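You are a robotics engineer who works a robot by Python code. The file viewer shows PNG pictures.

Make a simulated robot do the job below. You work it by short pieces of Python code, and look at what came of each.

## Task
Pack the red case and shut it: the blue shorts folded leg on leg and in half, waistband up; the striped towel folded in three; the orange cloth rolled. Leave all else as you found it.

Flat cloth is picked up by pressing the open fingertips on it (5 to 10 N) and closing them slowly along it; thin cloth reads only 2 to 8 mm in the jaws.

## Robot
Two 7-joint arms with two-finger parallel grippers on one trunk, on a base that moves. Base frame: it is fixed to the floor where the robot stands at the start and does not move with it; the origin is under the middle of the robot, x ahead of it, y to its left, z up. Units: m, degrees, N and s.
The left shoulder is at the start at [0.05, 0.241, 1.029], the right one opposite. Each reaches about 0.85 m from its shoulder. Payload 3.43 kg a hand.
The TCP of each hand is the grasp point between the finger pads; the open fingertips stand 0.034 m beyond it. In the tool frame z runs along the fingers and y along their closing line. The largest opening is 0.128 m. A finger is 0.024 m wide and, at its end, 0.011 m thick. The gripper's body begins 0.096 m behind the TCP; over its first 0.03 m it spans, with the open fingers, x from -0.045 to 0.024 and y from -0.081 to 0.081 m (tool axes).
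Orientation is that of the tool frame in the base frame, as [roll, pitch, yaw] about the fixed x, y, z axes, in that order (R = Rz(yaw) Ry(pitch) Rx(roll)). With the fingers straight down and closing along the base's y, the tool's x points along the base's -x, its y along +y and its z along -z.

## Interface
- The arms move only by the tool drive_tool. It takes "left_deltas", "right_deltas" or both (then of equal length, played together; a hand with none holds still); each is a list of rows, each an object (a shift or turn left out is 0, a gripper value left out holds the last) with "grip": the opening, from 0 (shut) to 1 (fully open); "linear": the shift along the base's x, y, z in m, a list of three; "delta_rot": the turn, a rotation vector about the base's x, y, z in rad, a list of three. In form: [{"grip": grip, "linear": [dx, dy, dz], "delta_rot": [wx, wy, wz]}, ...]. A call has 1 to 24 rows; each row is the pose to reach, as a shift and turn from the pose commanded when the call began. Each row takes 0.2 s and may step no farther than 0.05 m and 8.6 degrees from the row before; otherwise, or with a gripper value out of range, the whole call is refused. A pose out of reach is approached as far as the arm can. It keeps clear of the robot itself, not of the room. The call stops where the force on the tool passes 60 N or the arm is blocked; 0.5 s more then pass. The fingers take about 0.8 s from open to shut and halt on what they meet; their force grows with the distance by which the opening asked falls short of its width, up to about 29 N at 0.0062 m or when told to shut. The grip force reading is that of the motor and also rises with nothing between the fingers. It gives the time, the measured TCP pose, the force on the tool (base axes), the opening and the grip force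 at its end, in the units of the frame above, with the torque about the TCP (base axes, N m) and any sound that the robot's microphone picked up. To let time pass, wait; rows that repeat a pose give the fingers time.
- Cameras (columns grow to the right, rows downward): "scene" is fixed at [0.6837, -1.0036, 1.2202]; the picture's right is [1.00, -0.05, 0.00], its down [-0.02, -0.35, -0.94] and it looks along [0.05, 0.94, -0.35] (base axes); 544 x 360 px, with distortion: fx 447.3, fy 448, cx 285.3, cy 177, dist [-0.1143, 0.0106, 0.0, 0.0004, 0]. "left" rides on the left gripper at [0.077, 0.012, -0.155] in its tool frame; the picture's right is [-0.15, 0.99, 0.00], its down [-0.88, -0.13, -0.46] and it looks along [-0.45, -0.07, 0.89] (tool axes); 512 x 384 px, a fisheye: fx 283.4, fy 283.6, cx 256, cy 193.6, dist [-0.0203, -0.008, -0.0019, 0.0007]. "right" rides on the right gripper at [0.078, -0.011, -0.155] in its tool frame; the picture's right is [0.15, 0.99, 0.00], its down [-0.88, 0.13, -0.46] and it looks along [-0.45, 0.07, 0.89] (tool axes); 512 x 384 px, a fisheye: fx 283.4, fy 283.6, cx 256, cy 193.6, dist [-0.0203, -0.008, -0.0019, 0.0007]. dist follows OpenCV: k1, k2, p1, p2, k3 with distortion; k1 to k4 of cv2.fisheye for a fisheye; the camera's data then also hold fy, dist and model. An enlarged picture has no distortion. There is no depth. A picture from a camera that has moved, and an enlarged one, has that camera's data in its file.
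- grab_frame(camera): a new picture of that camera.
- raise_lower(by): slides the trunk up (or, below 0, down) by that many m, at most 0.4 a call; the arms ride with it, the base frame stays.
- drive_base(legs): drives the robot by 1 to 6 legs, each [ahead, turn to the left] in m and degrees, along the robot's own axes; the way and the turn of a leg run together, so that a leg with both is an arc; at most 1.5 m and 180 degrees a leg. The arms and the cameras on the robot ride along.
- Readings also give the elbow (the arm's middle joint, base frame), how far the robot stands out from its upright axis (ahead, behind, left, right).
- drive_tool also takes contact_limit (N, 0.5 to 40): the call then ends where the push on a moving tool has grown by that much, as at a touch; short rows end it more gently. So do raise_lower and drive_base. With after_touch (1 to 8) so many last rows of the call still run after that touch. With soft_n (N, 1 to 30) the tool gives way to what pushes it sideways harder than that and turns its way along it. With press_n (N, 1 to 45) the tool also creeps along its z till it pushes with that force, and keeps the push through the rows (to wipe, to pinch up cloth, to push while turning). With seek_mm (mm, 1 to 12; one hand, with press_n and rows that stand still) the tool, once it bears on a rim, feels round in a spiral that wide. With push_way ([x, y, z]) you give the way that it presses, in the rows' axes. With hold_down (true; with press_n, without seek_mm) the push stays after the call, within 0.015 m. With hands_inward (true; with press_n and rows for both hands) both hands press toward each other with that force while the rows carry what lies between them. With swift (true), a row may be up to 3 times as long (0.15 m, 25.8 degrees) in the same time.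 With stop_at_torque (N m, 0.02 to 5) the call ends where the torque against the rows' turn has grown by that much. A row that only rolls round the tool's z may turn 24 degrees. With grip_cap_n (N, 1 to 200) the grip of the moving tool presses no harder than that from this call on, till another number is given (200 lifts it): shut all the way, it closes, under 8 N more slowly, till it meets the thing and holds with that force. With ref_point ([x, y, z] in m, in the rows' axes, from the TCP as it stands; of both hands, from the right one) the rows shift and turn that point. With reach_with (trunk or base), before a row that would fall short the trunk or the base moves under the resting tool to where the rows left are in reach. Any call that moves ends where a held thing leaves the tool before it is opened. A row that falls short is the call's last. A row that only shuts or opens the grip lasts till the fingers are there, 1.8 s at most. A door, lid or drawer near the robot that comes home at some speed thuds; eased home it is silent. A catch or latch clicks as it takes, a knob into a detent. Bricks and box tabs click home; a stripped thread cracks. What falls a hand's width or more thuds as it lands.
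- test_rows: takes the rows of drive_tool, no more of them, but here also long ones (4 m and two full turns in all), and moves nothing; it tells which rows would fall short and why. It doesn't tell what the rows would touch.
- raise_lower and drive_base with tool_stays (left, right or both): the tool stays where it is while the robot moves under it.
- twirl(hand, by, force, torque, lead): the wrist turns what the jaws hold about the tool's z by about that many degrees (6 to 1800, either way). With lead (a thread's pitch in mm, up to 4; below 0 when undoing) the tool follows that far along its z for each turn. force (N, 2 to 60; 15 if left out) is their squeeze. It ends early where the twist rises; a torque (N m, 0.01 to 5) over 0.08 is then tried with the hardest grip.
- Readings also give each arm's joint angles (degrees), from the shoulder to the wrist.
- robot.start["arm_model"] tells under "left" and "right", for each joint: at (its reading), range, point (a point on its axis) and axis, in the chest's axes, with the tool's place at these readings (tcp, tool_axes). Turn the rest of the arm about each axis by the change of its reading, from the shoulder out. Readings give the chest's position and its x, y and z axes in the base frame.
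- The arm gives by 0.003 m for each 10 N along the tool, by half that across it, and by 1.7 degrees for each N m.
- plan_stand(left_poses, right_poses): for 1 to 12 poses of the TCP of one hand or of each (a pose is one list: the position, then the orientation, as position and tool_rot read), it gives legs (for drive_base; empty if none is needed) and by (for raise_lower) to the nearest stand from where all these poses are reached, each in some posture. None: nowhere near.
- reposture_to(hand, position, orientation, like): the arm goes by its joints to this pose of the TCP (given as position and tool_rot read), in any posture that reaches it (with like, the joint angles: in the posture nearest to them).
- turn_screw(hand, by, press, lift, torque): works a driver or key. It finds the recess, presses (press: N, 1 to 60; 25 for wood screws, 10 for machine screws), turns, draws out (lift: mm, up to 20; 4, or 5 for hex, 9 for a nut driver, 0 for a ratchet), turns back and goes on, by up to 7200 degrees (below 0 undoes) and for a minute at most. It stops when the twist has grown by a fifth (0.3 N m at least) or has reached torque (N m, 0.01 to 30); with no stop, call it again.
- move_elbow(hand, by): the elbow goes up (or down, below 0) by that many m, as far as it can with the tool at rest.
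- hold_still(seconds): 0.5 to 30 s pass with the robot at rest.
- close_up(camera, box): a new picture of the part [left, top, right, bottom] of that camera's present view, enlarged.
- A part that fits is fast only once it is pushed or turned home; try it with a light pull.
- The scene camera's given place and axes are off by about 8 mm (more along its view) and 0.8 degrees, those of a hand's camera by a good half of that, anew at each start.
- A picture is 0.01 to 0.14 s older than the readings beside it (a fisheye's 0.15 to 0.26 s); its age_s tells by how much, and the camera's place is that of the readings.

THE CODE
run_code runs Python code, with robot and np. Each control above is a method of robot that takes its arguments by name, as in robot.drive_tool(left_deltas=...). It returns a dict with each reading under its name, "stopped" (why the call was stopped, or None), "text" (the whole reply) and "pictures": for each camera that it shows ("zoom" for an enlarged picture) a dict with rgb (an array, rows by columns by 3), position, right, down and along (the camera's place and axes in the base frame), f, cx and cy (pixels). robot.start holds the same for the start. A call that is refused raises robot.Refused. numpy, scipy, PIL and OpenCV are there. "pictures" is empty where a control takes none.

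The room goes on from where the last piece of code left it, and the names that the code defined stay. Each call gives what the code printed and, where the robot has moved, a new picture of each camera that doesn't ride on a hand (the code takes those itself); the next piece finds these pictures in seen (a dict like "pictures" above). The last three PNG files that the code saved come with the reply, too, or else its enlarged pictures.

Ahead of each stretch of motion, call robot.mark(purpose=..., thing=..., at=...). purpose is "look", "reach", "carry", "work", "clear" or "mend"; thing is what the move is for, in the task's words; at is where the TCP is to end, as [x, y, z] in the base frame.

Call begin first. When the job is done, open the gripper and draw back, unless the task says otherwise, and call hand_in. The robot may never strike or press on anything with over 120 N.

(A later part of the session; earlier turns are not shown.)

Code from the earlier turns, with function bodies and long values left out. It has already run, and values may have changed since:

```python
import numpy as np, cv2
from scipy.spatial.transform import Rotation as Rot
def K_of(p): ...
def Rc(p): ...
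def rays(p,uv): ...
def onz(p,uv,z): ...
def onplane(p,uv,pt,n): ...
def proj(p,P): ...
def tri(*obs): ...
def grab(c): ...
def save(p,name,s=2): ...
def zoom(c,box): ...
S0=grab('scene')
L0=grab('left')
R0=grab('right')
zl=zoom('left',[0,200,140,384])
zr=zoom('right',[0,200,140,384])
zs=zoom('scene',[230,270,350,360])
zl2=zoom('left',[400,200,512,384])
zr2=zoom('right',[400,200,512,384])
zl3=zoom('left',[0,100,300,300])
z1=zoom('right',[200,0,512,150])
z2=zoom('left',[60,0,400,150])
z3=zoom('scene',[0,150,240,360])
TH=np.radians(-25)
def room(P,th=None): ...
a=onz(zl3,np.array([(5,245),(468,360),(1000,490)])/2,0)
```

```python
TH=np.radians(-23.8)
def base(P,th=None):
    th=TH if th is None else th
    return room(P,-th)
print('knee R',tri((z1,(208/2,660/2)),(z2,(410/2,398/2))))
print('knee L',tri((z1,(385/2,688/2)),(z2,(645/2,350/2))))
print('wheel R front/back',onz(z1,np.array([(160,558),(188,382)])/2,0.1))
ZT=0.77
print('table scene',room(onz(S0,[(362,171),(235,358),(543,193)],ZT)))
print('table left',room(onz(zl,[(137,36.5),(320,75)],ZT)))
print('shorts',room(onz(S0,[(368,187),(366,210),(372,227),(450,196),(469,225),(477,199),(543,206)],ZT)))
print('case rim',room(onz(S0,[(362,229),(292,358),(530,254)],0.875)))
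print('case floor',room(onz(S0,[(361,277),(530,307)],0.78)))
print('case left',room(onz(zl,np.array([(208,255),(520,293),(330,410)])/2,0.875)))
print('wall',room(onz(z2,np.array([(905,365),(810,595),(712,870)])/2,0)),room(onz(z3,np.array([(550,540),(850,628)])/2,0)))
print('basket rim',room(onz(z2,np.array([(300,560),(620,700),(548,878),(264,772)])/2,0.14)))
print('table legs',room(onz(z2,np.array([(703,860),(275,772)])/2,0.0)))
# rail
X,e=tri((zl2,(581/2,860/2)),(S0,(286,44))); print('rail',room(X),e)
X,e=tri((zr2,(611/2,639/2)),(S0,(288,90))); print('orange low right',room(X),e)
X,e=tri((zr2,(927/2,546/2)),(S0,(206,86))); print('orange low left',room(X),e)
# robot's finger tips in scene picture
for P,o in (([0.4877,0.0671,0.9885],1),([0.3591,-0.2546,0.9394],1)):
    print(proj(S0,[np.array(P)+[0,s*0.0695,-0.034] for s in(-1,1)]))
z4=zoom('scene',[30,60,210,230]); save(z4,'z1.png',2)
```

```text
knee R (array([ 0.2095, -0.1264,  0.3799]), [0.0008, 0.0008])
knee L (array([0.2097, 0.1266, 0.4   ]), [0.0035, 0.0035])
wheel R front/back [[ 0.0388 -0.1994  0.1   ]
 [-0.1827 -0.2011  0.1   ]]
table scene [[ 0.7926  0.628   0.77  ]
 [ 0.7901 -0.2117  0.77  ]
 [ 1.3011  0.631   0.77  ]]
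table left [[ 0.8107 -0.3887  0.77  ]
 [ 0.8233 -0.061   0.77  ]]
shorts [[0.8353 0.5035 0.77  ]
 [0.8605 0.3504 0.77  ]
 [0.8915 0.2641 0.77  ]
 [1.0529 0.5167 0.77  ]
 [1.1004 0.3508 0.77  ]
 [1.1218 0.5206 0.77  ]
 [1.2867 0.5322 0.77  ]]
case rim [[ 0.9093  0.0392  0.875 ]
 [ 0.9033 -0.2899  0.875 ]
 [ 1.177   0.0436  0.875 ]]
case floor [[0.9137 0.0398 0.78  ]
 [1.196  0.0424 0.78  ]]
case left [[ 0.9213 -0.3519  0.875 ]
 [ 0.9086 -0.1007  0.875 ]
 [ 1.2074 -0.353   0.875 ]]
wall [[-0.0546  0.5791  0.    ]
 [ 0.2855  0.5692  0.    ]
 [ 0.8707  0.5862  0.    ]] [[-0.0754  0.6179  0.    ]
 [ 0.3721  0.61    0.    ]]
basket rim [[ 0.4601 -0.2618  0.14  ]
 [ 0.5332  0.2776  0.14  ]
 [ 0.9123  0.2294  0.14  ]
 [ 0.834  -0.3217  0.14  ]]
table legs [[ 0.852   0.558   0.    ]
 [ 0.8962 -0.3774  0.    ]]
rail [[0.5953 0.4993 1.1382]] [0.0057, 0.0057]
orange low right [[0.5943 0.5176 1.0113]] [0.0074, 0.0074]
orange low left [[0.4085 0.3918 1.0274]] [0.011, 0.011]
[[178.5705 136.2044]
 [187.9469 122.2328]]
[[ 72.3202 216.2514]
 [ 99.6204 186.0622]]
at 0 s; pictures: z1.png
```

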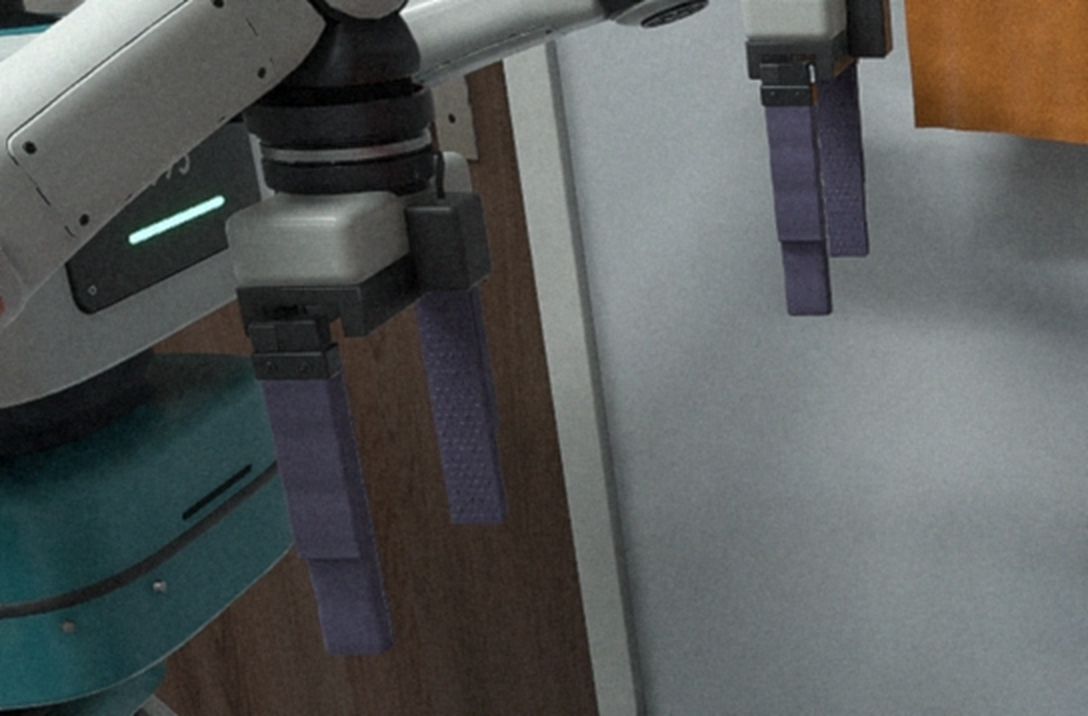

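```python
def Rroom(tilt=0,az=0,spin=0):
    # fingers down, leaning by tilt (tip ahead) toward room azimuth az; spin about tool z
    R0_=np.diag([-1.,1,-1])
    return Rot.from_euler('z',np.degrees(TH)+az,degrees=True).as_matrix()@Rot.from_euler('y',-tilt,degrees=True).as_matrix()@R0_@Rot.from_euler('z',spin,degrees=True).as_matrix()
def rpy(R): return Rot.from_matrix(R).as_euler('xyz',degrees=True)
def pose(P,R): return list(map(float,base(P)[0]))+list(map(float,rpy(R)))
for P in ([1.3,0.45,0.8],[1.1,0.35,0.8],[0.9,0.3,0.8]):
    try:
        r=robot.plan_stand(left_poses=[pose(P,Rroom())]); print(P,r['text'])
    except Exception as e: print(e)
try:
    r=robot.plan_stand(left_poses=[pose([0.88,0.42,0.8],Rroom()),pose([1.1,0.42,0.8],Rroom(20))],right_poses=[pose([0.92,0.2,0.8],Rroom()),pose([1.1,0.2,0.8],Rroom(20))]); print(r['text'])
except Exception as e: print(e)
nv=base([0,1,0])[0]
print('orange',room(onplane(S0,[(204,39),(206,86),(288,90),(286,40)],base([0,0.5,0])[0],nv)))
print('towel',room(onplane(S0,[(309,41),(310,123),(402,130),(407,44)],base([0,0.5,0])[0],nv)))
print('mount',room(onplane(S0,[(430,48),(205,37)],base([0,0.6,0])[0],nv)), room(onplane(S0,[(422,49),(297,44)],base([0,0.51,0])[0],nv)))
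print('shelf above',room(onplane(S0,[(483,1),(543,2)],base([0,0.6,0])[0],nv)))
print('cabinet',room(onz(zl3,np.array([(82,490),(0,245)])/2,0)), 'back wall',room(onz(zl3,np.array([(90,492),(270,530)])/2,0)))
```

```text
[1.3, 0.45, 0.8] legs: None
by: None
[1.1, 0.35, 0.8] legs: None
by: None
[0.9, 0.3, 0.8] legs: [[0.0, 18.4], [0.2372, 0.0], [0.0, -108.4]]
by: 0.0
legs: None
by: None
orange [[0.3453 0.5    1.1537]
 [0.3441 0.5    1.0196]
 [0.601  0.5    1.0219]
 [0.5951 0.5    1.1542]]
towel [[0.659  0.5    1.153 ]
 [0.6655 0.5    0.9354]
 [0.9137 0.5    0.9392]
 [0.9092 0.5    1.1536]]
mount [[0.9585 0.6    1.1401]
 [0.2893 0.6    1.154 ]] [[0.945  0.51   1.1426]
 [0.6225 0.51   1.1439]]
shelf above [[1.0775 0.6    1.2606]
 [1.2172 0.6    1.2636]]
cabinet [[ 1.3816 -1.2655  0.    ]
 [ 0.8857 -1.2489  0.    ]] back wall [[ 1.3825 -1.2511  0.    ]
 [ 1.3829 -0.9107  0.    ]]
at 0 s; pictures: scene
```

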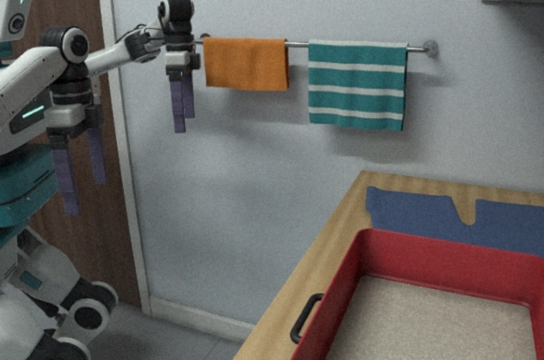

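```python
r=robot.grab_frame(camera='left'); print(r['text']); print(r.keys())
ST=robot.start
def toolT(h,st=None):
    st=ST if st is None else st
    return np.array(st[h+'_position']),Rot.from_euler('xyz',st[h+'_tool_rot'],degrees=True).as_matrix()
zfl=zoom('left',[130,110,400,230]); save(zfl,'z1.png',2)
zfr=zoom('right',[120,110,390,230]); save(zfr,'z2.png',2)
zrl=zoom('left',[440,150,512,300]); save(zrl,'z3.png',2)
for h,z in (('left',zfl),('right',zfr)):
    p,R=toolT(h)
    print(h,z['rgb'].shape,2*proj(z,[p+R@np.array([sx*0.012,sy*0.064,0.034]) for sy in(-1,1) for sx in (-1,1)]))
print(robot.test_rows(left_deltas=[{'linear':[0.1,0,0]},{'linear':[0.3,0,0]}])['text'])
```

```text
taken
dict_keys(['stopped', 'text', 'taken', 'pictures'])
left (512, 512, 3) [[199.9337 614.8272]
 [168.8198 515.9652]
 [778.0562 537.7013]
 [777.9736 430.0724]]
right (512, 512, 3) [[208.764  539.9327]
 [208.7366 433.2181]
 [784.0483 616.6623]
 [814.802  518.4754]]
left hand would fall short: row 2 (row 2: the arm is stretched; short by 0.185 m and 0.0 degrees; no clear posture reaches the last pose from here; it does with the base 0.2 m ahead and 0.0 to the left and the trunk moved by 0.15; with reach_with the robot looks for a place from which the rows are in reach)
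at 0 s; pictures: scene, z1.png, z2.png, z3.png
```

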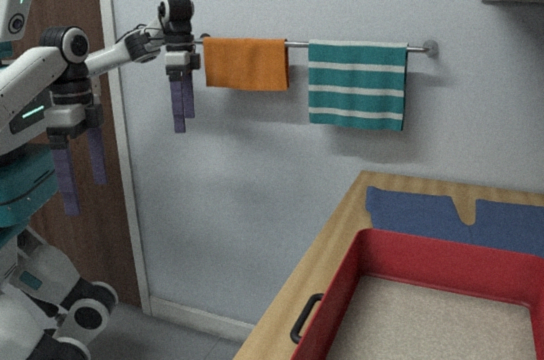

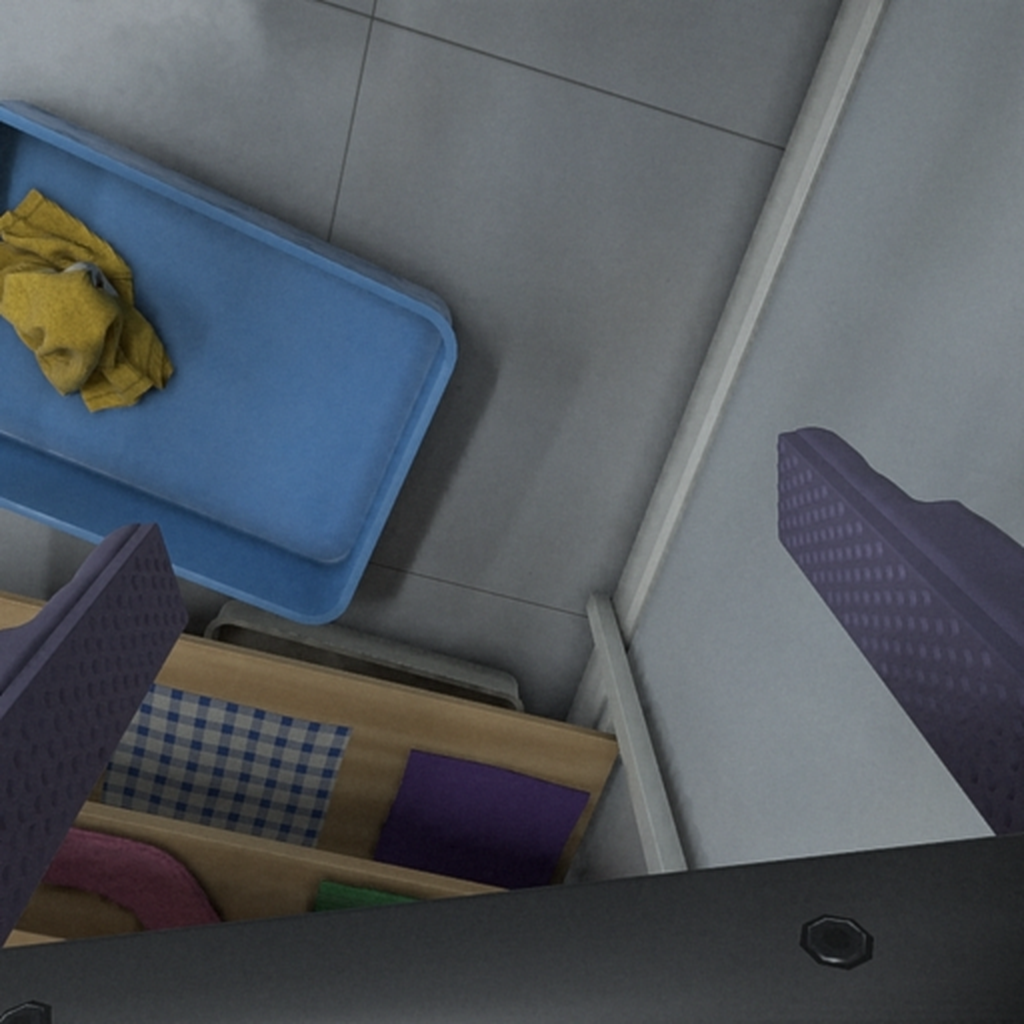

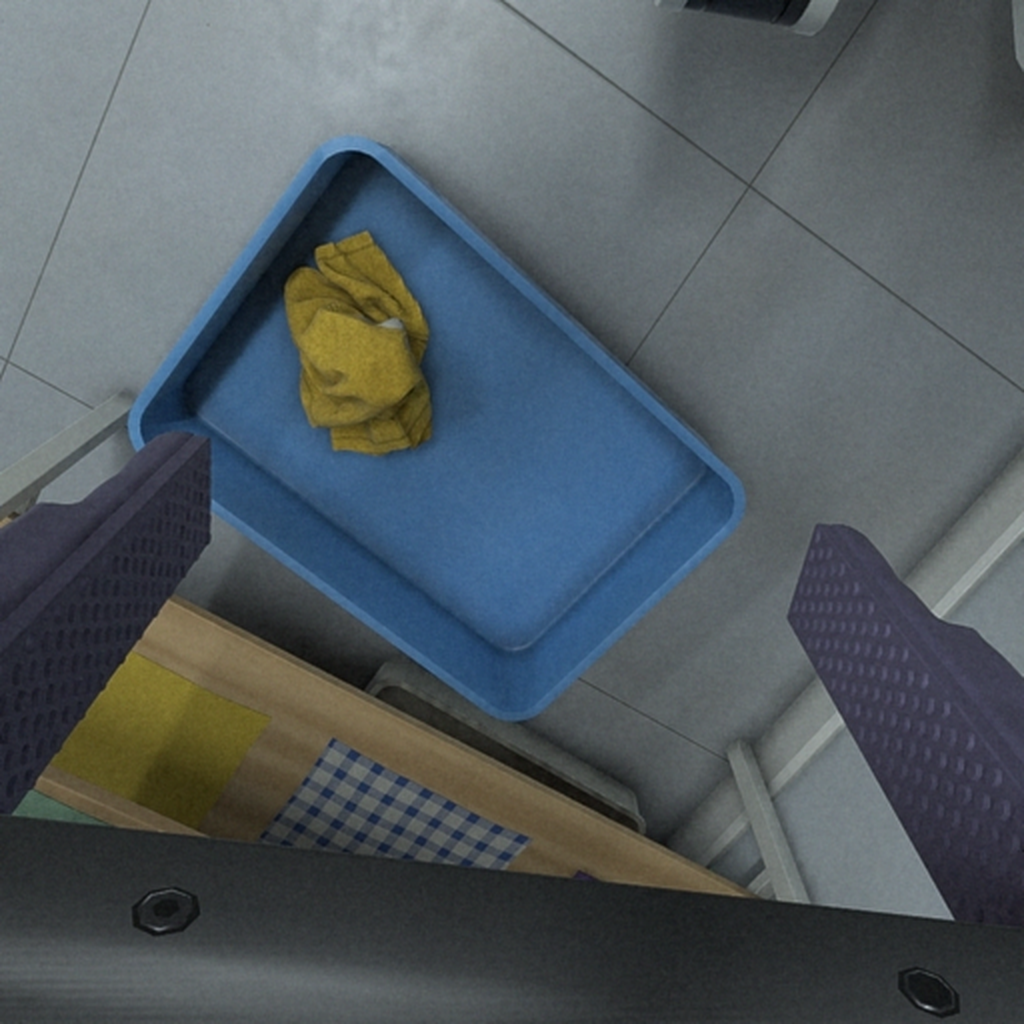

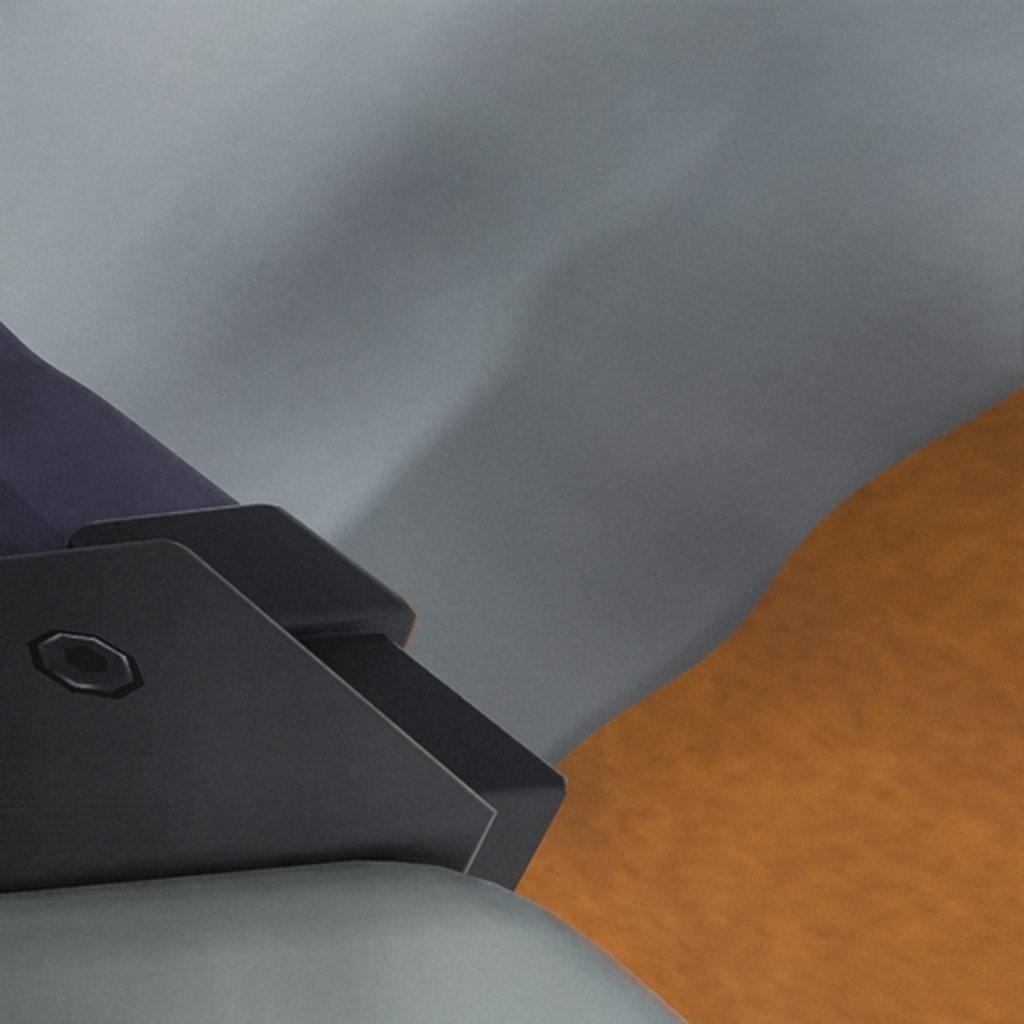

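```python
from scipy.optimize import least_squares
def tag(p,cam,st=None):
    p['cam']=cam
    p['Rt']=np.eye(3) if cam=='scene' else toolT(cam,st)[1]
    return p
for p in (L0,zl,zl2,zl3,z2,zfl,zrl): tag(p,'left')
for p in (R0,zr,zr2,z1,zfr): tag(p,'right')
zs_rail=zoom('scene',[280,20,450,140]); zs_or=zoom('scene',[190,20,330,110]); zs_tab=zoom('scene',[340,150,544,290])
for p in (S0,zs,z3,z4,zs_rail,zs_or,zs_tab): tag(p,'scene')
CAL={'scene':np.zeros(6),'left':np.zeros(6),'right':np.zeros(6)}
def cor(p,cal=None):
    c=(CAL if cal is None else cal)[p['cam']]; Rt=p['Rt']; D=Rt@Rot.from_rotvec(c[3:]).as_matrix()@Rt.T
    q=dict(p); q['position']=p['position']+Rt@c[:3]
    for k in('right','down','along'): q[k]=D@p[k]
    return q
save(zs_rail,'z1.png',2);save(zs_or,'z2.png',2);save(zs_tab,'z3.png',2)
```

```text
at 0 s; pictures: z1.png, z2.png, z3.png
```

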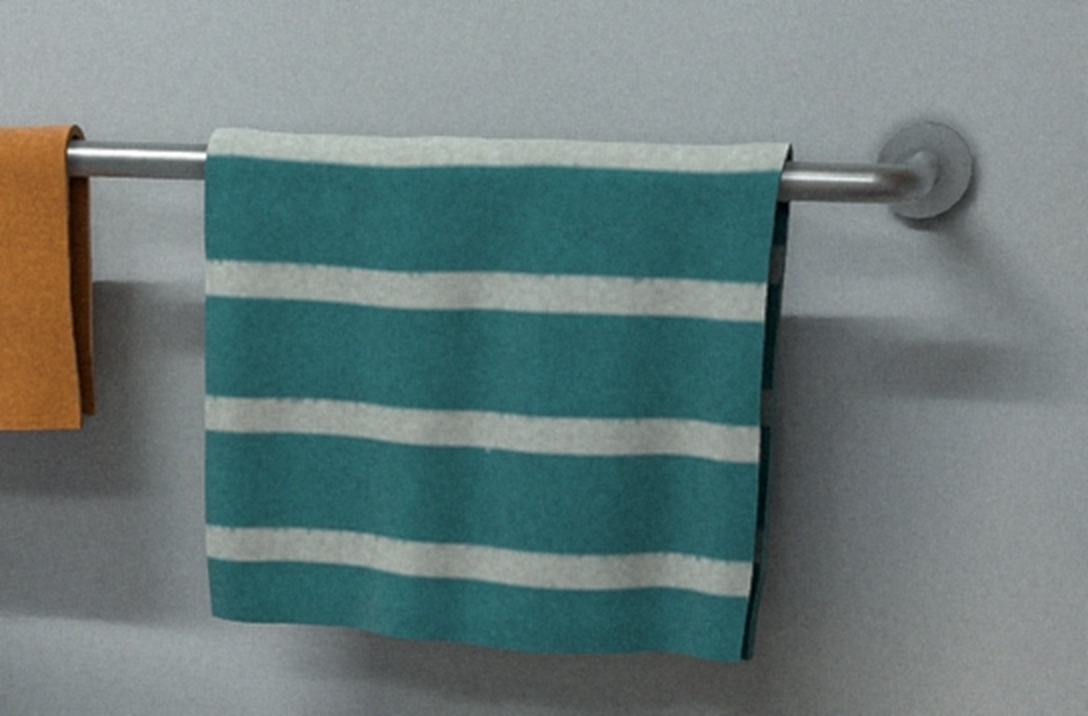

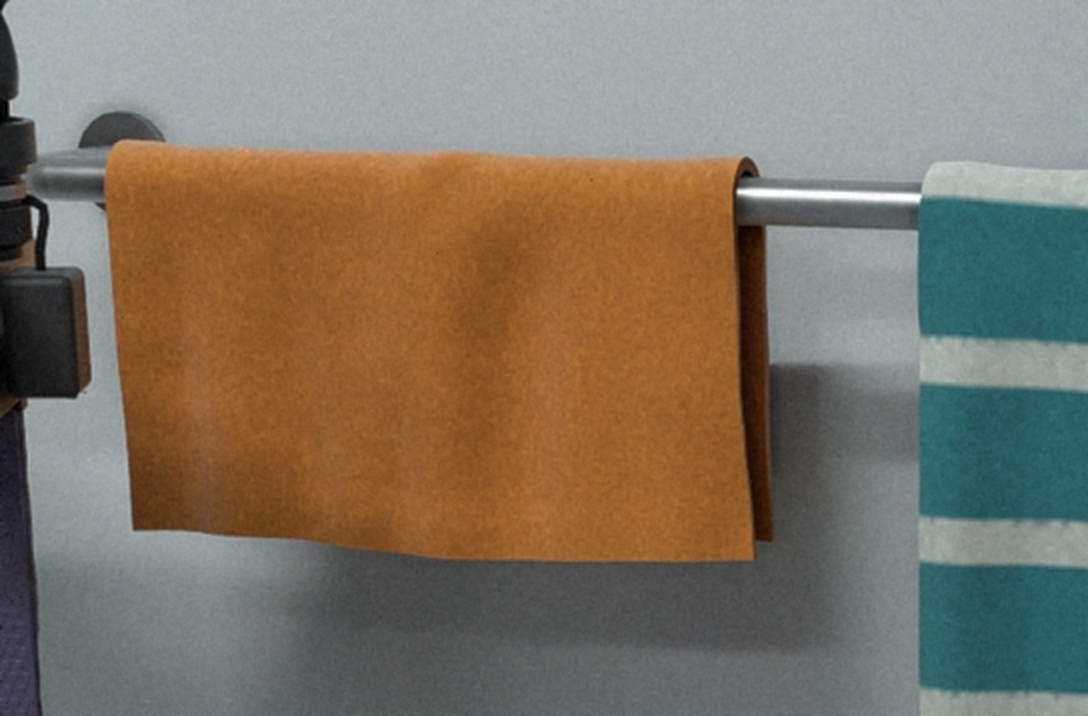

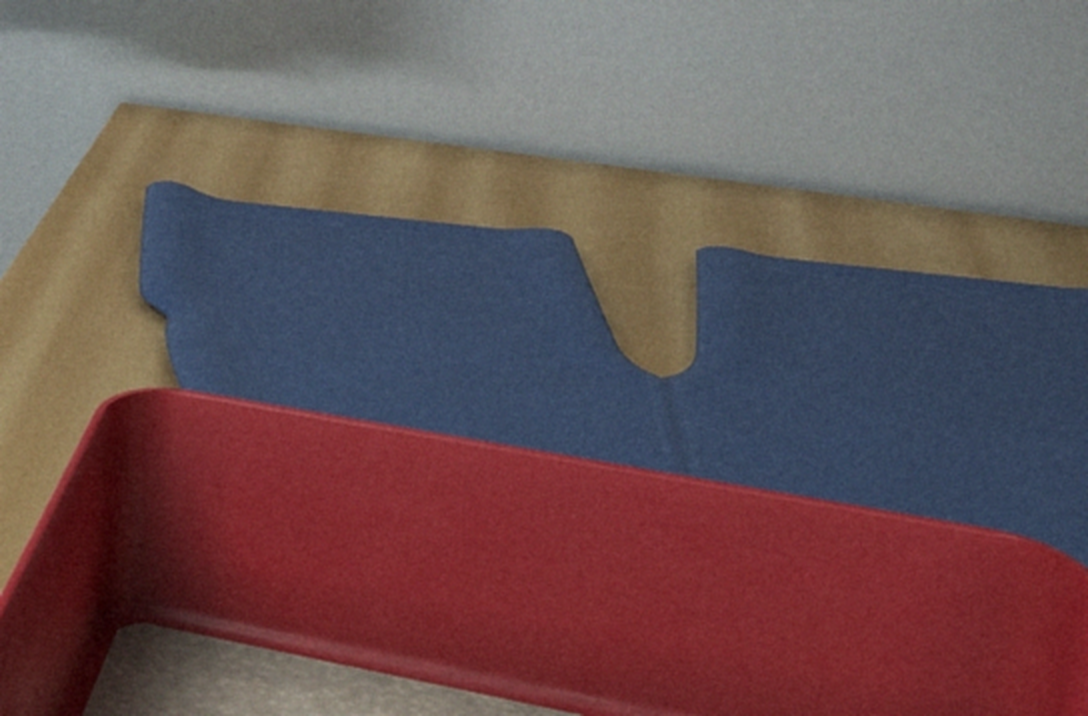

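```python
def tp(h,v,st=None):
    p,R=toolT(h,st); return p+R@np.array(v)
H=lambda u,v:(u/2-0.25,v/2-0.25)
KN=[ # known 3D points
 (zfl,H(186,624),tp('left',[-.012,-.064,.034]),1.5),(zfl,H(157,524),tp('left',[.012,-.064,.034]),1.5),(zfl,H(779,537),tp('left',[-.012,.064,.034]),1.5),(zfl,H(779,436),tp('left',[.012,.064,.034]),1.5),
 (zfr,H(210,540),tp('right',[-.012,-.064,.034]),1.5),(zfr,H(209,438),tp('right',[.012,-.064,.034]),1.5),(zfr,H(788,617),tp('right',[-.012,.064,.034]),1.5),(zfr,H(817,525),tp('right',[.012,.064,.034]),1.5),
 (z4,H(361,653),tp('right',[0,-.0695,.034]),2),(z4,H(477,524),tp('right',[0,.064,.034]),2),(z4,H(810,315),tp('left',[0,-.0695,.034]),2),(z4,H(866,256),tp('left',[-.012,.064,.034]),2),
 (zr2,H(679,333),tp('left',[-.012,.064,.034]),3),
]
PTS={ # name:(obs, z or None)
 'A':([(zfl,H(372,18)),(zfr,H(750,186)),(z2,H(567,517)),(z1,H(213,733)),(zl3,H(857,97))],0),
 'B':([(zl3,H(468,360)),(zfr,H(7,360)),(z2,H(220,752))],0),
 'leg':([(zfl,H(597,594)),(zfr,H(737,741))],0),
 'door':([(z3,H(552,541)),(z2,H(903,365)),(z1,H(457,713))],0),
 'skirt':([(z2,H(810,595)),(z1,H(346,833)),(z3,H(773,611)),(zfl,H(785,150))],0),
 'chk':([(zfl,H(350,727)),(zfr,H(529,840))],None),
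 'yel':([(zfl,H(35,190)),(zfr,H(368,232))],None),
 'tc':([(zl,H(274,73)),(zr,H(494,68))],None),
 'cc':([(zl,H(208,255)),(zr,H(373,277))],None),
 'or':([(zr2,H(611,639)),(zs_or,H(753,560))],None),
}
# lines in room axes: name:(axis, initial two other coordinates, obs)
LN={
 'tfront':(1,[0.81,0.77],[(zl,H(274,73)),(zl,H(630,145)),(zr,H(494,68)),(zs_tab,H(122,103)),(zs_tab,H(0,278)),(zs,(430/1.5,0)),(zs,(70/1.5,537/1.5))]),
 'rail':(0,[0.5,1.14],[(zl2,H(470,868)),(zl2,H(600,862)),(zs_rail,H(130,159)),(zs_rail,H(830,182)),(zs_or,H(70,183))]),
 'tile1':(1,[0.28,0.0],[(zl3,H(553,0)),(zl3,H(1023,152)),(z2,H(0,337)),(z2,H(810,595))]),
}
def fit(verbose=True):
    pn=list(PTS); ln=list(LN)
    x0=[0.]*18+[TH]
    for n in pn: x0+=list(tri(*PTS[n][0])[0])
    for n in ln: x0+=LN[n][1]
    def un(x):
        cal={'scene':x[:6],'left':x[6:12],'right':x[12:18]}
        return cal,x[18],{n:x[19+3*i:22+3*i] for i,n in enumerate(pn)},{n:x[19+3*len(pn)+2*i:21+3*len(pn)+2*i] for i,n in enumerate(ln)}
    def res(x,lab=None):
        cal,th,P,Ls=un(x); r=[]
        r+=list(cal['scene']/np.array([.006]*3+[.009]*3))
        for h in('left','right'): r+=list(cal[h]/np.array([.003]*3+[.005]*3))
        for p,uv,X,s in KN:
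            e=(proj(cor(p,cal),X)[0]-uv)/s; r+=list(e)
            if lab is not None: lab.append(('known',p['cam'],e))
        for n in pn:
            for p,uv in PTS[n][0]:
                e=(proj(cor(p,cal),P[n])[0]-uv)/1.0; r+=list(e)
                if lab is not None: lab.append((n,p['cam'],e))
            if PTS[n][1] is not None: r.append((P[n][2]-PTS[n][1])/0.002)
        for n in ln:
            ax,_,obs=LN[n]; d=np.zeros(3); d[ax]=1; q=np.zeros(3); q[[i for i in range(3) if i!=ax]]=Ls[n]
            d=base(d,th)[0]; q=base(q,th)[0]
            for p,uv in obs:
                c=cor(p,cal); nn=np.cross(q-c['position'],d); nn/=np.linalg.norm(nn)
                e=rays(c,[uv])[0]@nn*c['f']; r.append(e)
                if lab is not None: lab.append((n,p['cam'],np.array([e])))
            if n.startswith('tile'): r.append(Ls[n][1]/0.001)
        return np.array(r)
    s=least_squares(res,np.array(x0),loss='soft_l1',f_scale=2,x_scale=0.01)
    lab=[];res(s.x,lab)
    if verbose:
        for l in lab:
            if np.abs(l[2]).max()>1.5: print(l)
    return un(s.x)
cal,th,P,Ls=fit(); print(cal,np.degrees(th)); CAL=cal; TH=th
for n in P: print(n,room(P[n]))
print(Ls)
```

```text
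('known', 'left', array([-0.3596,  2.0573]))
('A', 'right', array([-1.6491, -0.6521]))
{'scene': array([-0.0006,  0.0036,  0.0072, -0.0167,  0.0025,  0.0019]), 'left': array([-0.0009,  0.0014,  0.0039, -0.0009,  0.0016,  0.0028]), 'right': array([-0.0005, -0.0018,  0.0002, -0.0067,  0.004 , -0.001 ])} -24.190330636340104
A [[0.281  0.1187 0.0003]]
B [[ 0.8802 -0.4778  0.0001]]
leg [[ 0.8431  0.555  -0.0001]]
door [[-0.0581  0.5775  0.0004]]
skirt [[0.2785 0.5725 0.0001]]
chk [[0.9507 0.2727 0.2741]]
yel [[ 0.5368 -0.1975  0.0149]]
tc [[ 0.7965 -0.3654  0.7752]]
cc [[ 0.9237 -0.347   0.8698]]
or [[0.5879 0.51   1.0065]]
{'tfront': array([0.7944, 0.7788]), 'rail': array([0.5491, 1.1265]), 'tile1': array([0.2822, 0.    ])}
at 0 s; pictures: none, as the robot has not moved
```

```python
AM=robot.start['arm_model']
def fk(h,q):
    m=AM[h]; R=np.eye(3); t=np.zeros(3); pts=[];axs=[]
    for i in range(7):
        a=np.array(m['axis'][i]); a=a/np.linalg.norm(a); p=np.array(m['point'][i])
        pts.append(R@p+t); axs.append(R@a)
        Ri=Rot.from_rotvec(a*np.radians(q[i]-m['at'][i])).as_matrix()
        t=R@(p-Ri@p)+t; R=R@Ri
    return R@np.array(m['tcp'])+t, R@np.array(m['tool_axes']).T, np.array(pts), np.array(axs)
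ZT=0.778
s=cor(S0); st_=cor(zs_tab)
print('shorts',room(onz(st_,[H(150,190),H(143,297),H(168,320),H(182,386),H(570,233),H(662,377),H(698,250),H(1087,290),H(690,468)],ZT+0.003)))
print('table corner',room(onz(st_,[H(122,103),H(1087,224)],ZT)))
print('case rim',room(onz(st_,[H(0,600),H(100,410),H(180,390),H(1010,535)],0.872)))
print('case floor',room(onz(s,[(361,277),(530,307)],ZT+0.005)))
nv=base([0,1,0])[0]
for v in(0.505,):
    print('orange',room(onplane(cor(zs_or),[H(108,150),H(133,529),H(753,560),H(740,160)],base([0,v,0])[0],nv)))
    print('towel',room(onplane(cor(zs_rail),[H(210,135),H(213,617),H(742,659),H(785,148)],base([0,v,0])[0],nv)))
print('mount',room(onplane(cor(zs_rail),[H(926,170)],base([0,0.59,0])[0],nv)),room(onplane(cor(zs_or),[H(122,155)],base([0,0.59,0])[0],nv)))
print('bend',room(onplane(cor(zs_rail),[H(905,184)],base([0,0.52,0])[0],nv)),room(onplane(cor(zs_or),[H(45,183)],base([0,0.52,0])[0],nv)))
print('basket',tri((cor(zfl),H(330,622)),(cor(zfr),H(512,719))),tri((cor(zfl),H(457,345)),(cor(zfr),H(744,500))))
print('basket near edge',room(onz(cor(zfr),[H(385,148),H(560,302),H(735,475)],0.14)),room(onz(cor(zfl),[H(10,103),H(440,310)],0.14)))
print('wheel',onz(cor(z1),[H(160,558),H(188,382)],0.1))
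print('lid',rays(cor(zl),[H(340,420),H(435,1008)]), room(cor(zl)['position']))
for u in (1.24,1.28,1.32): print(u,room(onplane(cor(zl),[H(435,1008),H(0,1010),H(335,420)],base([u,0,0])[0],base([1,0,0])[0])))
for h in('left','right'):
    q=np.array(AM[h]['at']);
    best=max(np.linalg.norm(fk(h,np.r_[q[:3],a,q[4:]])[2][5]-fk(h,q)[2][1]) for a in range(2,30)); print(h,best,[round(np.linalg.norm(fk(h,np.r_[q[:3],a,q[4:]])[2][5]-fk(h,q)[2][1]),3) for a in (2,10,20,30,45,60,90,120,144)])
```

```text
shorts [[0.8397 0.443  0.781 ]
 [0.8638 0.3107 0.781 ]
 [0.8797 0.2903 0.781 ]
 [0.8984 0.2274 0.781 ]
 [1.0493 0.4636 0.781 ]
 [1.093  0.3122 0.781 ]
 [1.1093 0.4644 0.781 ]
 [1.2813 0.4814 0.781 ]
 [1.1037 0.2312 0.781 ]]
table corner [[0.7956 0.577  0.778 ]
 [1.2961 0.5791 0.778 ]]
case rim [[ 0.9022 -0.0996  0.872 ]
 [ 0.9032  0.0247  0.872 ]
 [ 0.9257  0.049   0.872 ]
 [ 1.1798  0.0468  0.872 ]]
case floor [[0.9141 0.0305 0.783 ]
 [1.1922 0.0373 0.783 ]]
orange [[0.3349 0.505  1.1419]
 [0.3349 0.505  1.0031]
 [0.5898 0.505  1.0076]
 [0.5851 0.505  1.1442]]
towel [[0.6521 0.505  1.1424]
 [0.6577 0.505  0.9224]
 [0.9047 0.505  0.926 ]
 [0.9023 0.505  1.1433]]
mount [[0.9534 0.59   1.1294]] [[0.289  0.59   1.1337]]
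bend [[0.9503 0.52   1.1292]] [[0.2973 0.52   1.1282]]
basket (array([ 0.9184, -0.169 ,  0.1325]), [0.0008, 0.0008]) (array([0.6108, 0.0349, 0.1305]), [0.0062, 0.0062])
basket near edge [[ 0.4461 -0.2109  0.14  ]
 [ 0.4719 -0.0025  0.14  ]
 [ 0.5181  0.2514  0.14  ]] [[ 0.4459 -0.1763  0.14  ]
 [ 0.518   0.2563  0.14  ]]
wheel [[ 0.0343 -0.1957  0.1   ]
 [-0.1876 -0.1975  0.1   ]]
lid [[ 0.5203 -0.8178 -0.2457]
 [ 0.8031 -0.5952  0.0266]] [[0.3429 0.2407 1.1387]]
1.24 [[ 1.24    0.0442  1.1631]
 [ 1.24   -0.213   1.1616]
 [ 1.24   -0.3541  0.8669]]
1.28 [[ 1.28    0.0355  1.1642]
 [ 1.28   -0.2332  1.1626]
 [ 1.28   -0.3807  0.8548]]
1.32 [[ 1.32    0.0267  1.1653]
 [ 1.32   -0.2535  1.1637]
 [ 1.32   -0.4072  0.8427]]
left 0.6113218387807638 [np.float64(0.611), np.float64(0.611), np.float64(0.608), np.float64(0.6), np.float64(0.579), np.float64(0.548), np.float64(0.46), np.float64(0.34), np.float64(0.227)]
right 0.6112727679102705 [np.float64(0.611), np.float64(0.611), np.float64(0.608), np.float64(0.6), np.float64(0.579), np.float64(0.548), np.float64(0.46), np.float64(0.34), np.float64(0.227)]
at 0 s; pictures: none, as the robot has not moved
```

```python
def ik(h,P,R,q0,chest,hd,elb=None,w=0.02):
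    # P,R,elb in room axes; chest position (room), heading hd (deg, room)
    C=Rot.from_euler('z',hd,degrees=True).as_matrix()
    Pc=C.T@(np.array(P)-chest); Rc_=C.T@R
    rg=np.array(AM[h]['range']); q0=np.clip(np.array(q0,float),rg[:,0]+.5,rg[:,1]-.5)
    def f(q):
        p,r,pts,_=fk(h,q)
        e=[*(p-Pc)*10,*Rot.from_matrix(r@Rc_.T).as_rotvec()*2,*(q-q0)*2e-5]
        if elb is not None: e+=list((C@pts[3]+chest-elb)*w)
        return np.array(e)
    s=least_squares(f,q0,bounds=(rg[:,0],rg[:,1]),x_scale=30)
    p,r,pts,_=fk(h,s.x)
    return s.x,np.linalg.norm(p-Pc),np.degrees(Rot.from_matrix(r@Rc_.T).magnitude()),pts@C.T+chest
def RR(tilt=0,az=0,yaw=0):
    # room-axes orientation: fingers down, yawed (0: camera at -u, 90: camera at -v), then leaned so the tips point toward azimuth az
    ax=np.array([np.sin(np.radians(az)),-np.cos(np.radians(az)),0])
    return Rot.from_rotvec(ax*np.radians(tilt)).as_matrix()@Rot.from_euler('z',yaw,degrees=True).as_matrix()@np.diag([-1.,1,-1])
def multi(h,P,R,chest,hd,elb):
    out=[]
    for q7 in(-120,0,120):
      for q5 in (-70,20):
        q,e,ea,pts=ik(h,P,R,[60,20,-30,70,q5,90,q7],chest,hd,elb)
        out.append((e*100+ea/2+np.linalg.norm(pts[3]-elb),q,e,ea,pts))
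    o=min(out,key=lambda t:t[0]); print(h,np.round(P,3),o[1].round(0),round(o[2],4),round(o[3],1),'elbow',o[4][3].round(3)); return o[1]
ch=np.array([0.405,0.08,1.179])
for P,R in (([0.865,0.42,0.812],RR(0,0,90)),([0.865,0.42,0.812],RR(10,90,90)),([0.85,0.36,1.0],RR(0,0,90)),([0.85,0.36,1.0],RR(25,0,90)),([1.12,0.37,0.82],RR(20,0,90)),([1.2,0.37,0.82],RR(45,0,90))):
    multi('left',P,R,ch,0,np.array([0.6,0.3,0.9]))
for P,R in (([0.935,0.19,0.812],RR(0,0,90)),([0.935,0.19,0.812],RR(15,90,90)),([0.9,0.13,1.0],RR(25,0,90)),([1.07,0.13,0.82],RR(25,25,90)),([1.15,0.13,0.82],RR(45,25,90))):
    multi('right',P,R,ch,0,np.array([0.6,-0.2,1.0]))
```

```text
left [0.865 0.42  0.812] [  25.   28.   -8.   95. -148.  115.  -79.] 0.0 0.0 elbow [0.589 0.462 0.937]
left [0.865 0.42  0.812] [  27.   -9.   19.   97.  151.  115. -117.] 0.0 0.0 elbow [0.613 0.28  0.914]
left [0.85 0.36 1.  ] [ 68.  50. -50. 106. -98. 115. -42.] 0.0 0.0 elbow [0.653 0.551 1.112]
left [0.85 0.36 1.  ] [  39.   46.  -19.  129. -126.  115.  -46.] 0.0 0.0 elbow [0.608 0.539 1.019]
left [1.12 0.37 0.82] [ 64.   2.  11.  27.  -7. -71.  82.] 0.0 0.0 elbow [0.741 0.336 1.058]
left [1.2  0.37 0.82] [ 67.   3.  15.  10.  -5. -32.  79.] 0.0 0.0 elbow [0.747 0.344 1.074]
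right [0.935 0.19  0.812] [  75.  -23.  -90.   25. -102.   79.  139.] 0.002 0.6 elbow [ 0.723 -0.022  1.106]
right [0.935 0.19  0.812] [  58.  -13.  -52.   46. -133.   84.  135.] 0.0 0.0 elbow [ 0.714 -0.075  1.031]
right [0.9  0.13 1.  ] [  66.   -4.  -57.   92. -145.  115.  157.] 0.0 0.0 elbow [ 0.74  -0.123  1.062]
right [1.07 0.13 0.82] [  64.  -13.  -49.   31. -147.   64.  126.] 0.0 0.0 elbow [ 0.728 -0.075  1.058]
right [1.15 0.13 0.82] [  71.  -17. -101.    8.  -90.   26.  118.] 0.0048 0.7 elbow [ 0.728 -0.05   1.081]
at 0 s; pictures: none, as the robot has not moved
```

```python
def upd(r):
    global ST
    ST=dict(ST); ST.update({k:v for k,v in r.items() if k not in('pictures',)})
    return r
def chest():
    c=room(ST['chest position'])[0]; return c, ST['robot x, y, heading'][2]-np.degrees(TH)
Rb=lambda: Rot.from_euler('z',TH).as_matrix()
def cur(h):
    p,R=toolT(h); return room(p)[0], Rb().T@R
def show(r=None):
    if r is not None:
        upd(r)
        extra=[l for l in r['text'].split('\n') if not any(l.startswith(k) for k in('time_s','left_','right_','trunk','robot x','stands','chest'))]
        if r['stopped'] or extra: print('STOP:',r['stopped'],extra)
    c,hd=chest(); print('t',ST['time_s'],'chest',c.round(3),'hd',round(hd,1))
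    for h in('left','right'):
        p,R=cur(h); print(' ',h[0],p.round(4),'z',R[:,2].round(2),'x',R[:,0].round(2),'F',room(ST[h+'_force'])[0].round(1),'w',ST[h+'_grip_width'],'gf',ST[h+'_gripper_force'],'elb',room(ST[h+'_elbow'])[0].round(3),'q',np.round(ST[h+'_joint angles']).astype(int))
def G(c): return tag(grab(c),c)
def Z(c,box): return tag(zoom(c,box),c)
robot.mark(purpose='reach',thing='blue shorts',at=[float(x) for x in base([0.88,0.15,1.14])[0]])
show(robot.raise_lower(by=0.15))
show(robot.drive_base(legs=[[0.407,-24.1]]))
L1=G('left');R1=G('right');S1=G('scene'); ST1=dict(ST)
save(L1,'z1.png');save(R1,'z2.png')
zw=Z('right',[130,0,420,140]); save(zw,'z3.png',2)
print(ST['stands out'])
```

```text
t 2.4 chest [0.    0.    1.179] hd 24.1
  l [0.4174 0.2612 1.138 ] z [-0. -0. -1.] x [-0.91 -0.41  0.  ] F [0.1 0.1 0.7] w 0.1279 gf 0.1 elb [0.182 0.419 1.276] q [ 108   16  -80   74  -77  108 -118]
  r [ 0.432  -0.0851  1.0883] z [-0. -0. -1.] x [-0.91 -0.41  0.  ] F [-0.1 -0.7  1.1] w 0.1279 gf 0.0 elb [ 0.414 -0.355  1.193] q [  91   57  -62  120  -74  115 -114]
STOP: stopped in leg 1: the robot was blocked (base on something outside, ahead, 0.15 m up); the commanded pose is now the measured one ['stops so far: 1', 'stopped in leg 1: the robot was blocked (base on something outside, ahead, 0.15 m up); the commanded pose is now the measured one']
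t 10.4 chest [0.208 0.066 1.179] hd 11.1
  l [0.6733 0.2252 1.1382] z [-0. -0. -1.] x [-0.98 -0.19  0.  ] F [-0.1  0.7  0.2] w 0.1279 gf 0.0 elb [0.48  0.433 1.276] q [ 108   16  -80   74  -76  108 -118]
  r [ 0.609  -0.1152  1.0895] z [-0. -0. -1.] x [-0.98 -0.19  0.  ] F [-0.2  0.1  0.2] w 0.1279 gf 0.0 elb [ 0.529 -0.373  1.193] q [  91   57  -62  119  -74  115 -114]
[0.53, 0.28, 0.38, 0.56]
at 10 s; pictures: scene, z1.png, z2.png, z3.png
```

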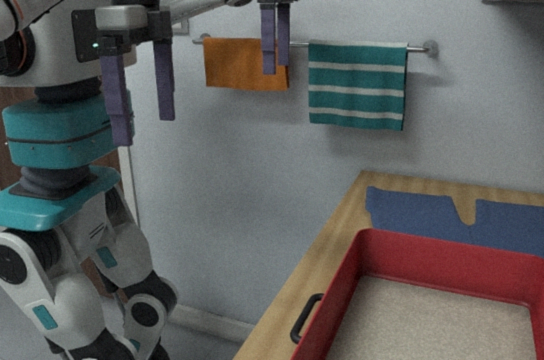

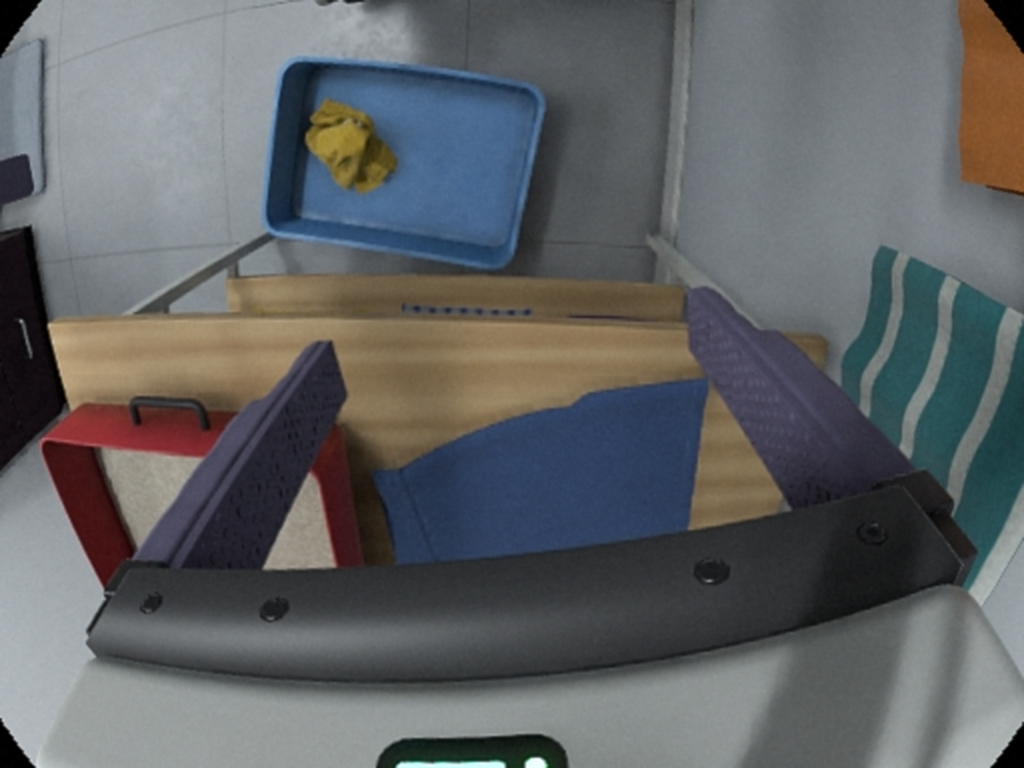

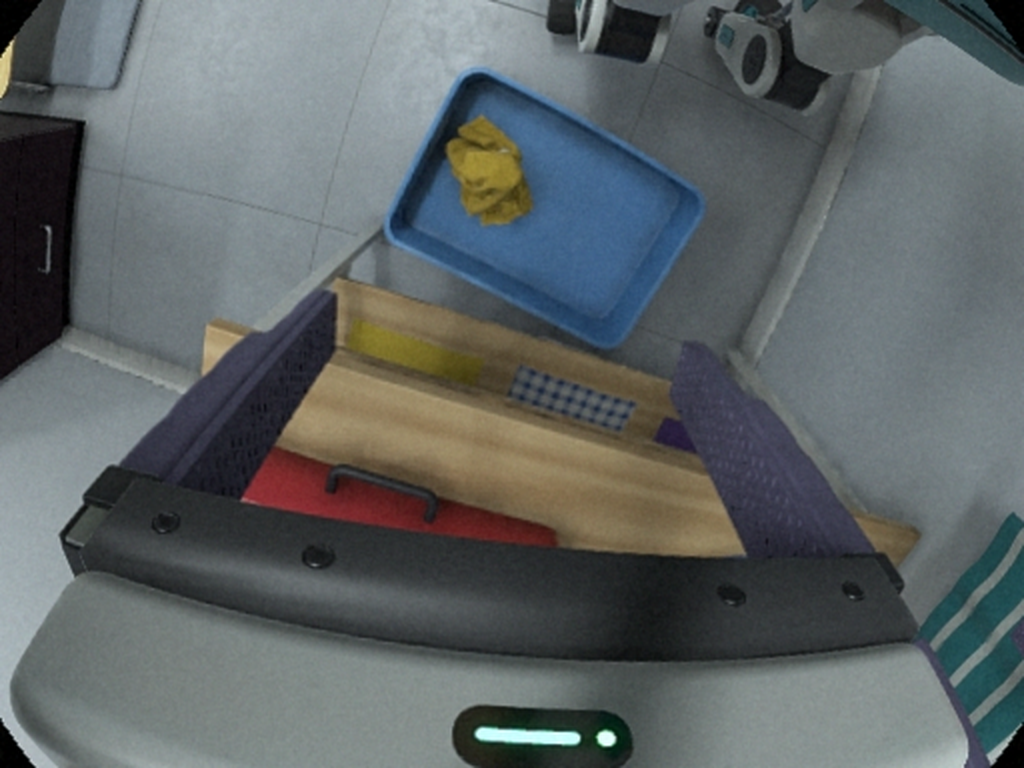

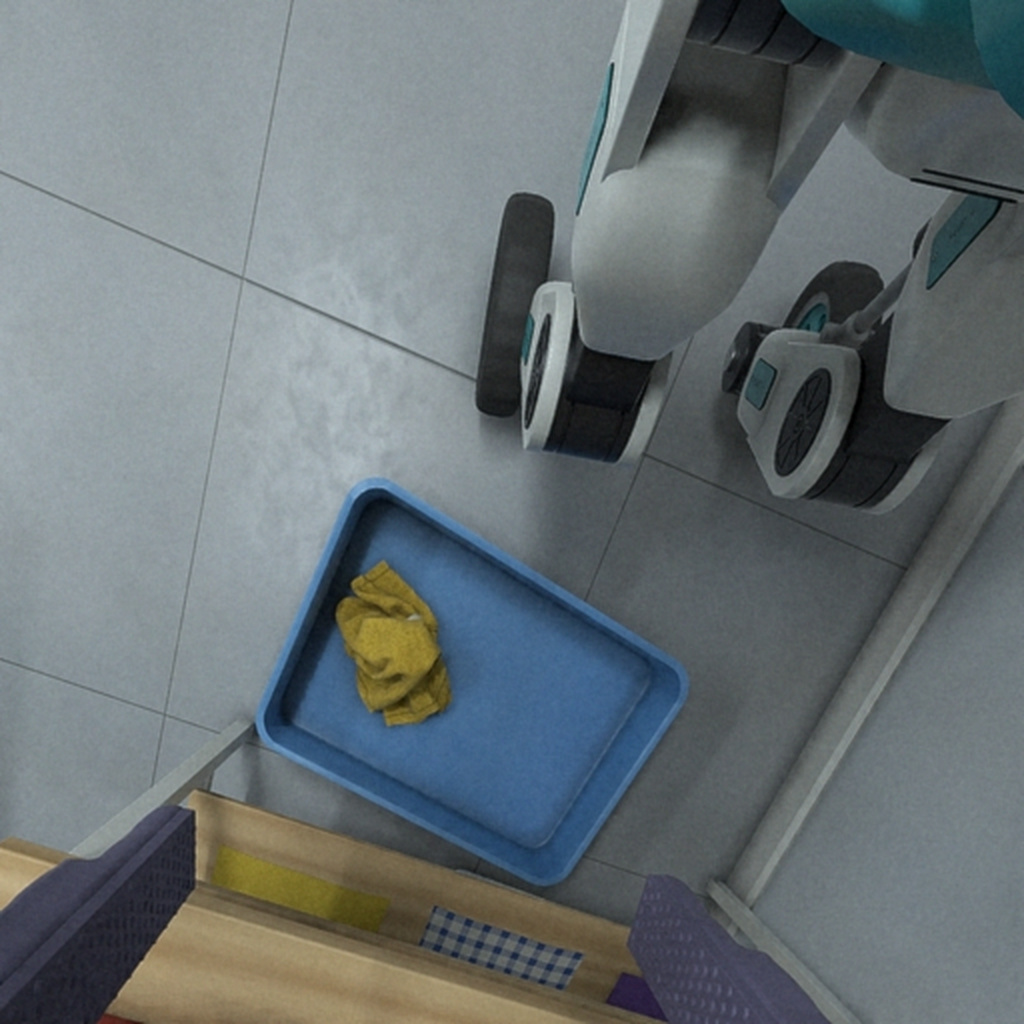

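```python
print(ST['text'])
print('near edge now',room(onz(cor(zw),[H(390,480),H(520,566),H(678,661)],0.135)))
print('near edge before',room(onz(cor(zfr),[H(385,148),H(560,302),H(735,475)],0.135)))
print('yel now',room(onz(cor(zw),[H(385,561)],0.015)),'before',room(onz(cor(zfr),[H(368,232)],0.015)))
print('A',room(onz(cor(zw),[H(647,455),H(165,714),H(907,568)],0)))
zb=Z('left',[120,10,290,150]); save(zb,'z1.png',2)
zt=Z('left',[400,60,512,300]); save(zt,'z2.png',2)
zsh=Z('left',[170,160,380,300]); save(zsh,'z3.png',2)
```

```text
time_s: 10.4
left_position: [0.7064, -0.0705, 1.1382]
left_tool_rot: [-180.0, -0.1, 167.0]
left_force: [0.2, 0.7, 0.2]
left_ft_torque: [-0.3, 0.0, -0.04]
left_grip_width: 0.1279
left_gripper_force: 0.0
left_joint angles: [108.0, 16.1, -80.4, 74.4, -76.5, 108.3, -117.9]
left_elbow: [0.615, 0.198, 1.276]
right_position: [0.5083, -0.3546, 1.0895]
right_tool_rot: [180.0, -0.1, 167.0]
right_force: [-0.1, 0.2, 0.2]
right_ft_torque: [-0.23, -0.01, 0.05]
right_grip_width: 0.1279
right_gripper_force: 0.0
right_joint angles: [91.4, 57.3, -61.5, 119.4, -73.7, 115.2, -114.3]
right_elbow: [0.33, -0.557, 1.193]
trunk travel left (down, up): [-0.351, 0.051]
robot x, y, heading: [0.2131, -0.0242, -13.1]
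stands out: [0.53, 0.28, 0.38, 0.56]
chest position: [0.2163, -0.025, 1.1793]
chest axes: [[0.9739, -0.2269, -0.0003], [0.2269, 0.9739, 0.0], [0.0003, -0.0001, 1.0]]
stops so far: 1
stopped in leg 1: the robot was blocked (base on something outside, ahead, 0.15 m up); the commanded pose is now the measured one
near edge now [[ 0.4448 -0.2149  0.135 ]
 [ 0.4797 -0.0133  0.135 ]
 [ 0.5154  0.2539  0.135 ]]
near edge before [[ 0.4466 -0.2113  0.135 ]
 [ 0.4725 -0.0018  0.135 ]
 [ 0.5189  0.2534  0.135 ]]
yel now [[ 0.5373 -0.1966  0.015 ]] before [[ 0.5367 -0.1975  0.015 ]]
A [[ 0.2773  0.1206  0.    ]
 [ 0.8805 -0.4754  0.    ]
 [ 0.2714  0.5728  0.    ]]
at 10 s; pictures: z1.png, z2.png, z3.png
```

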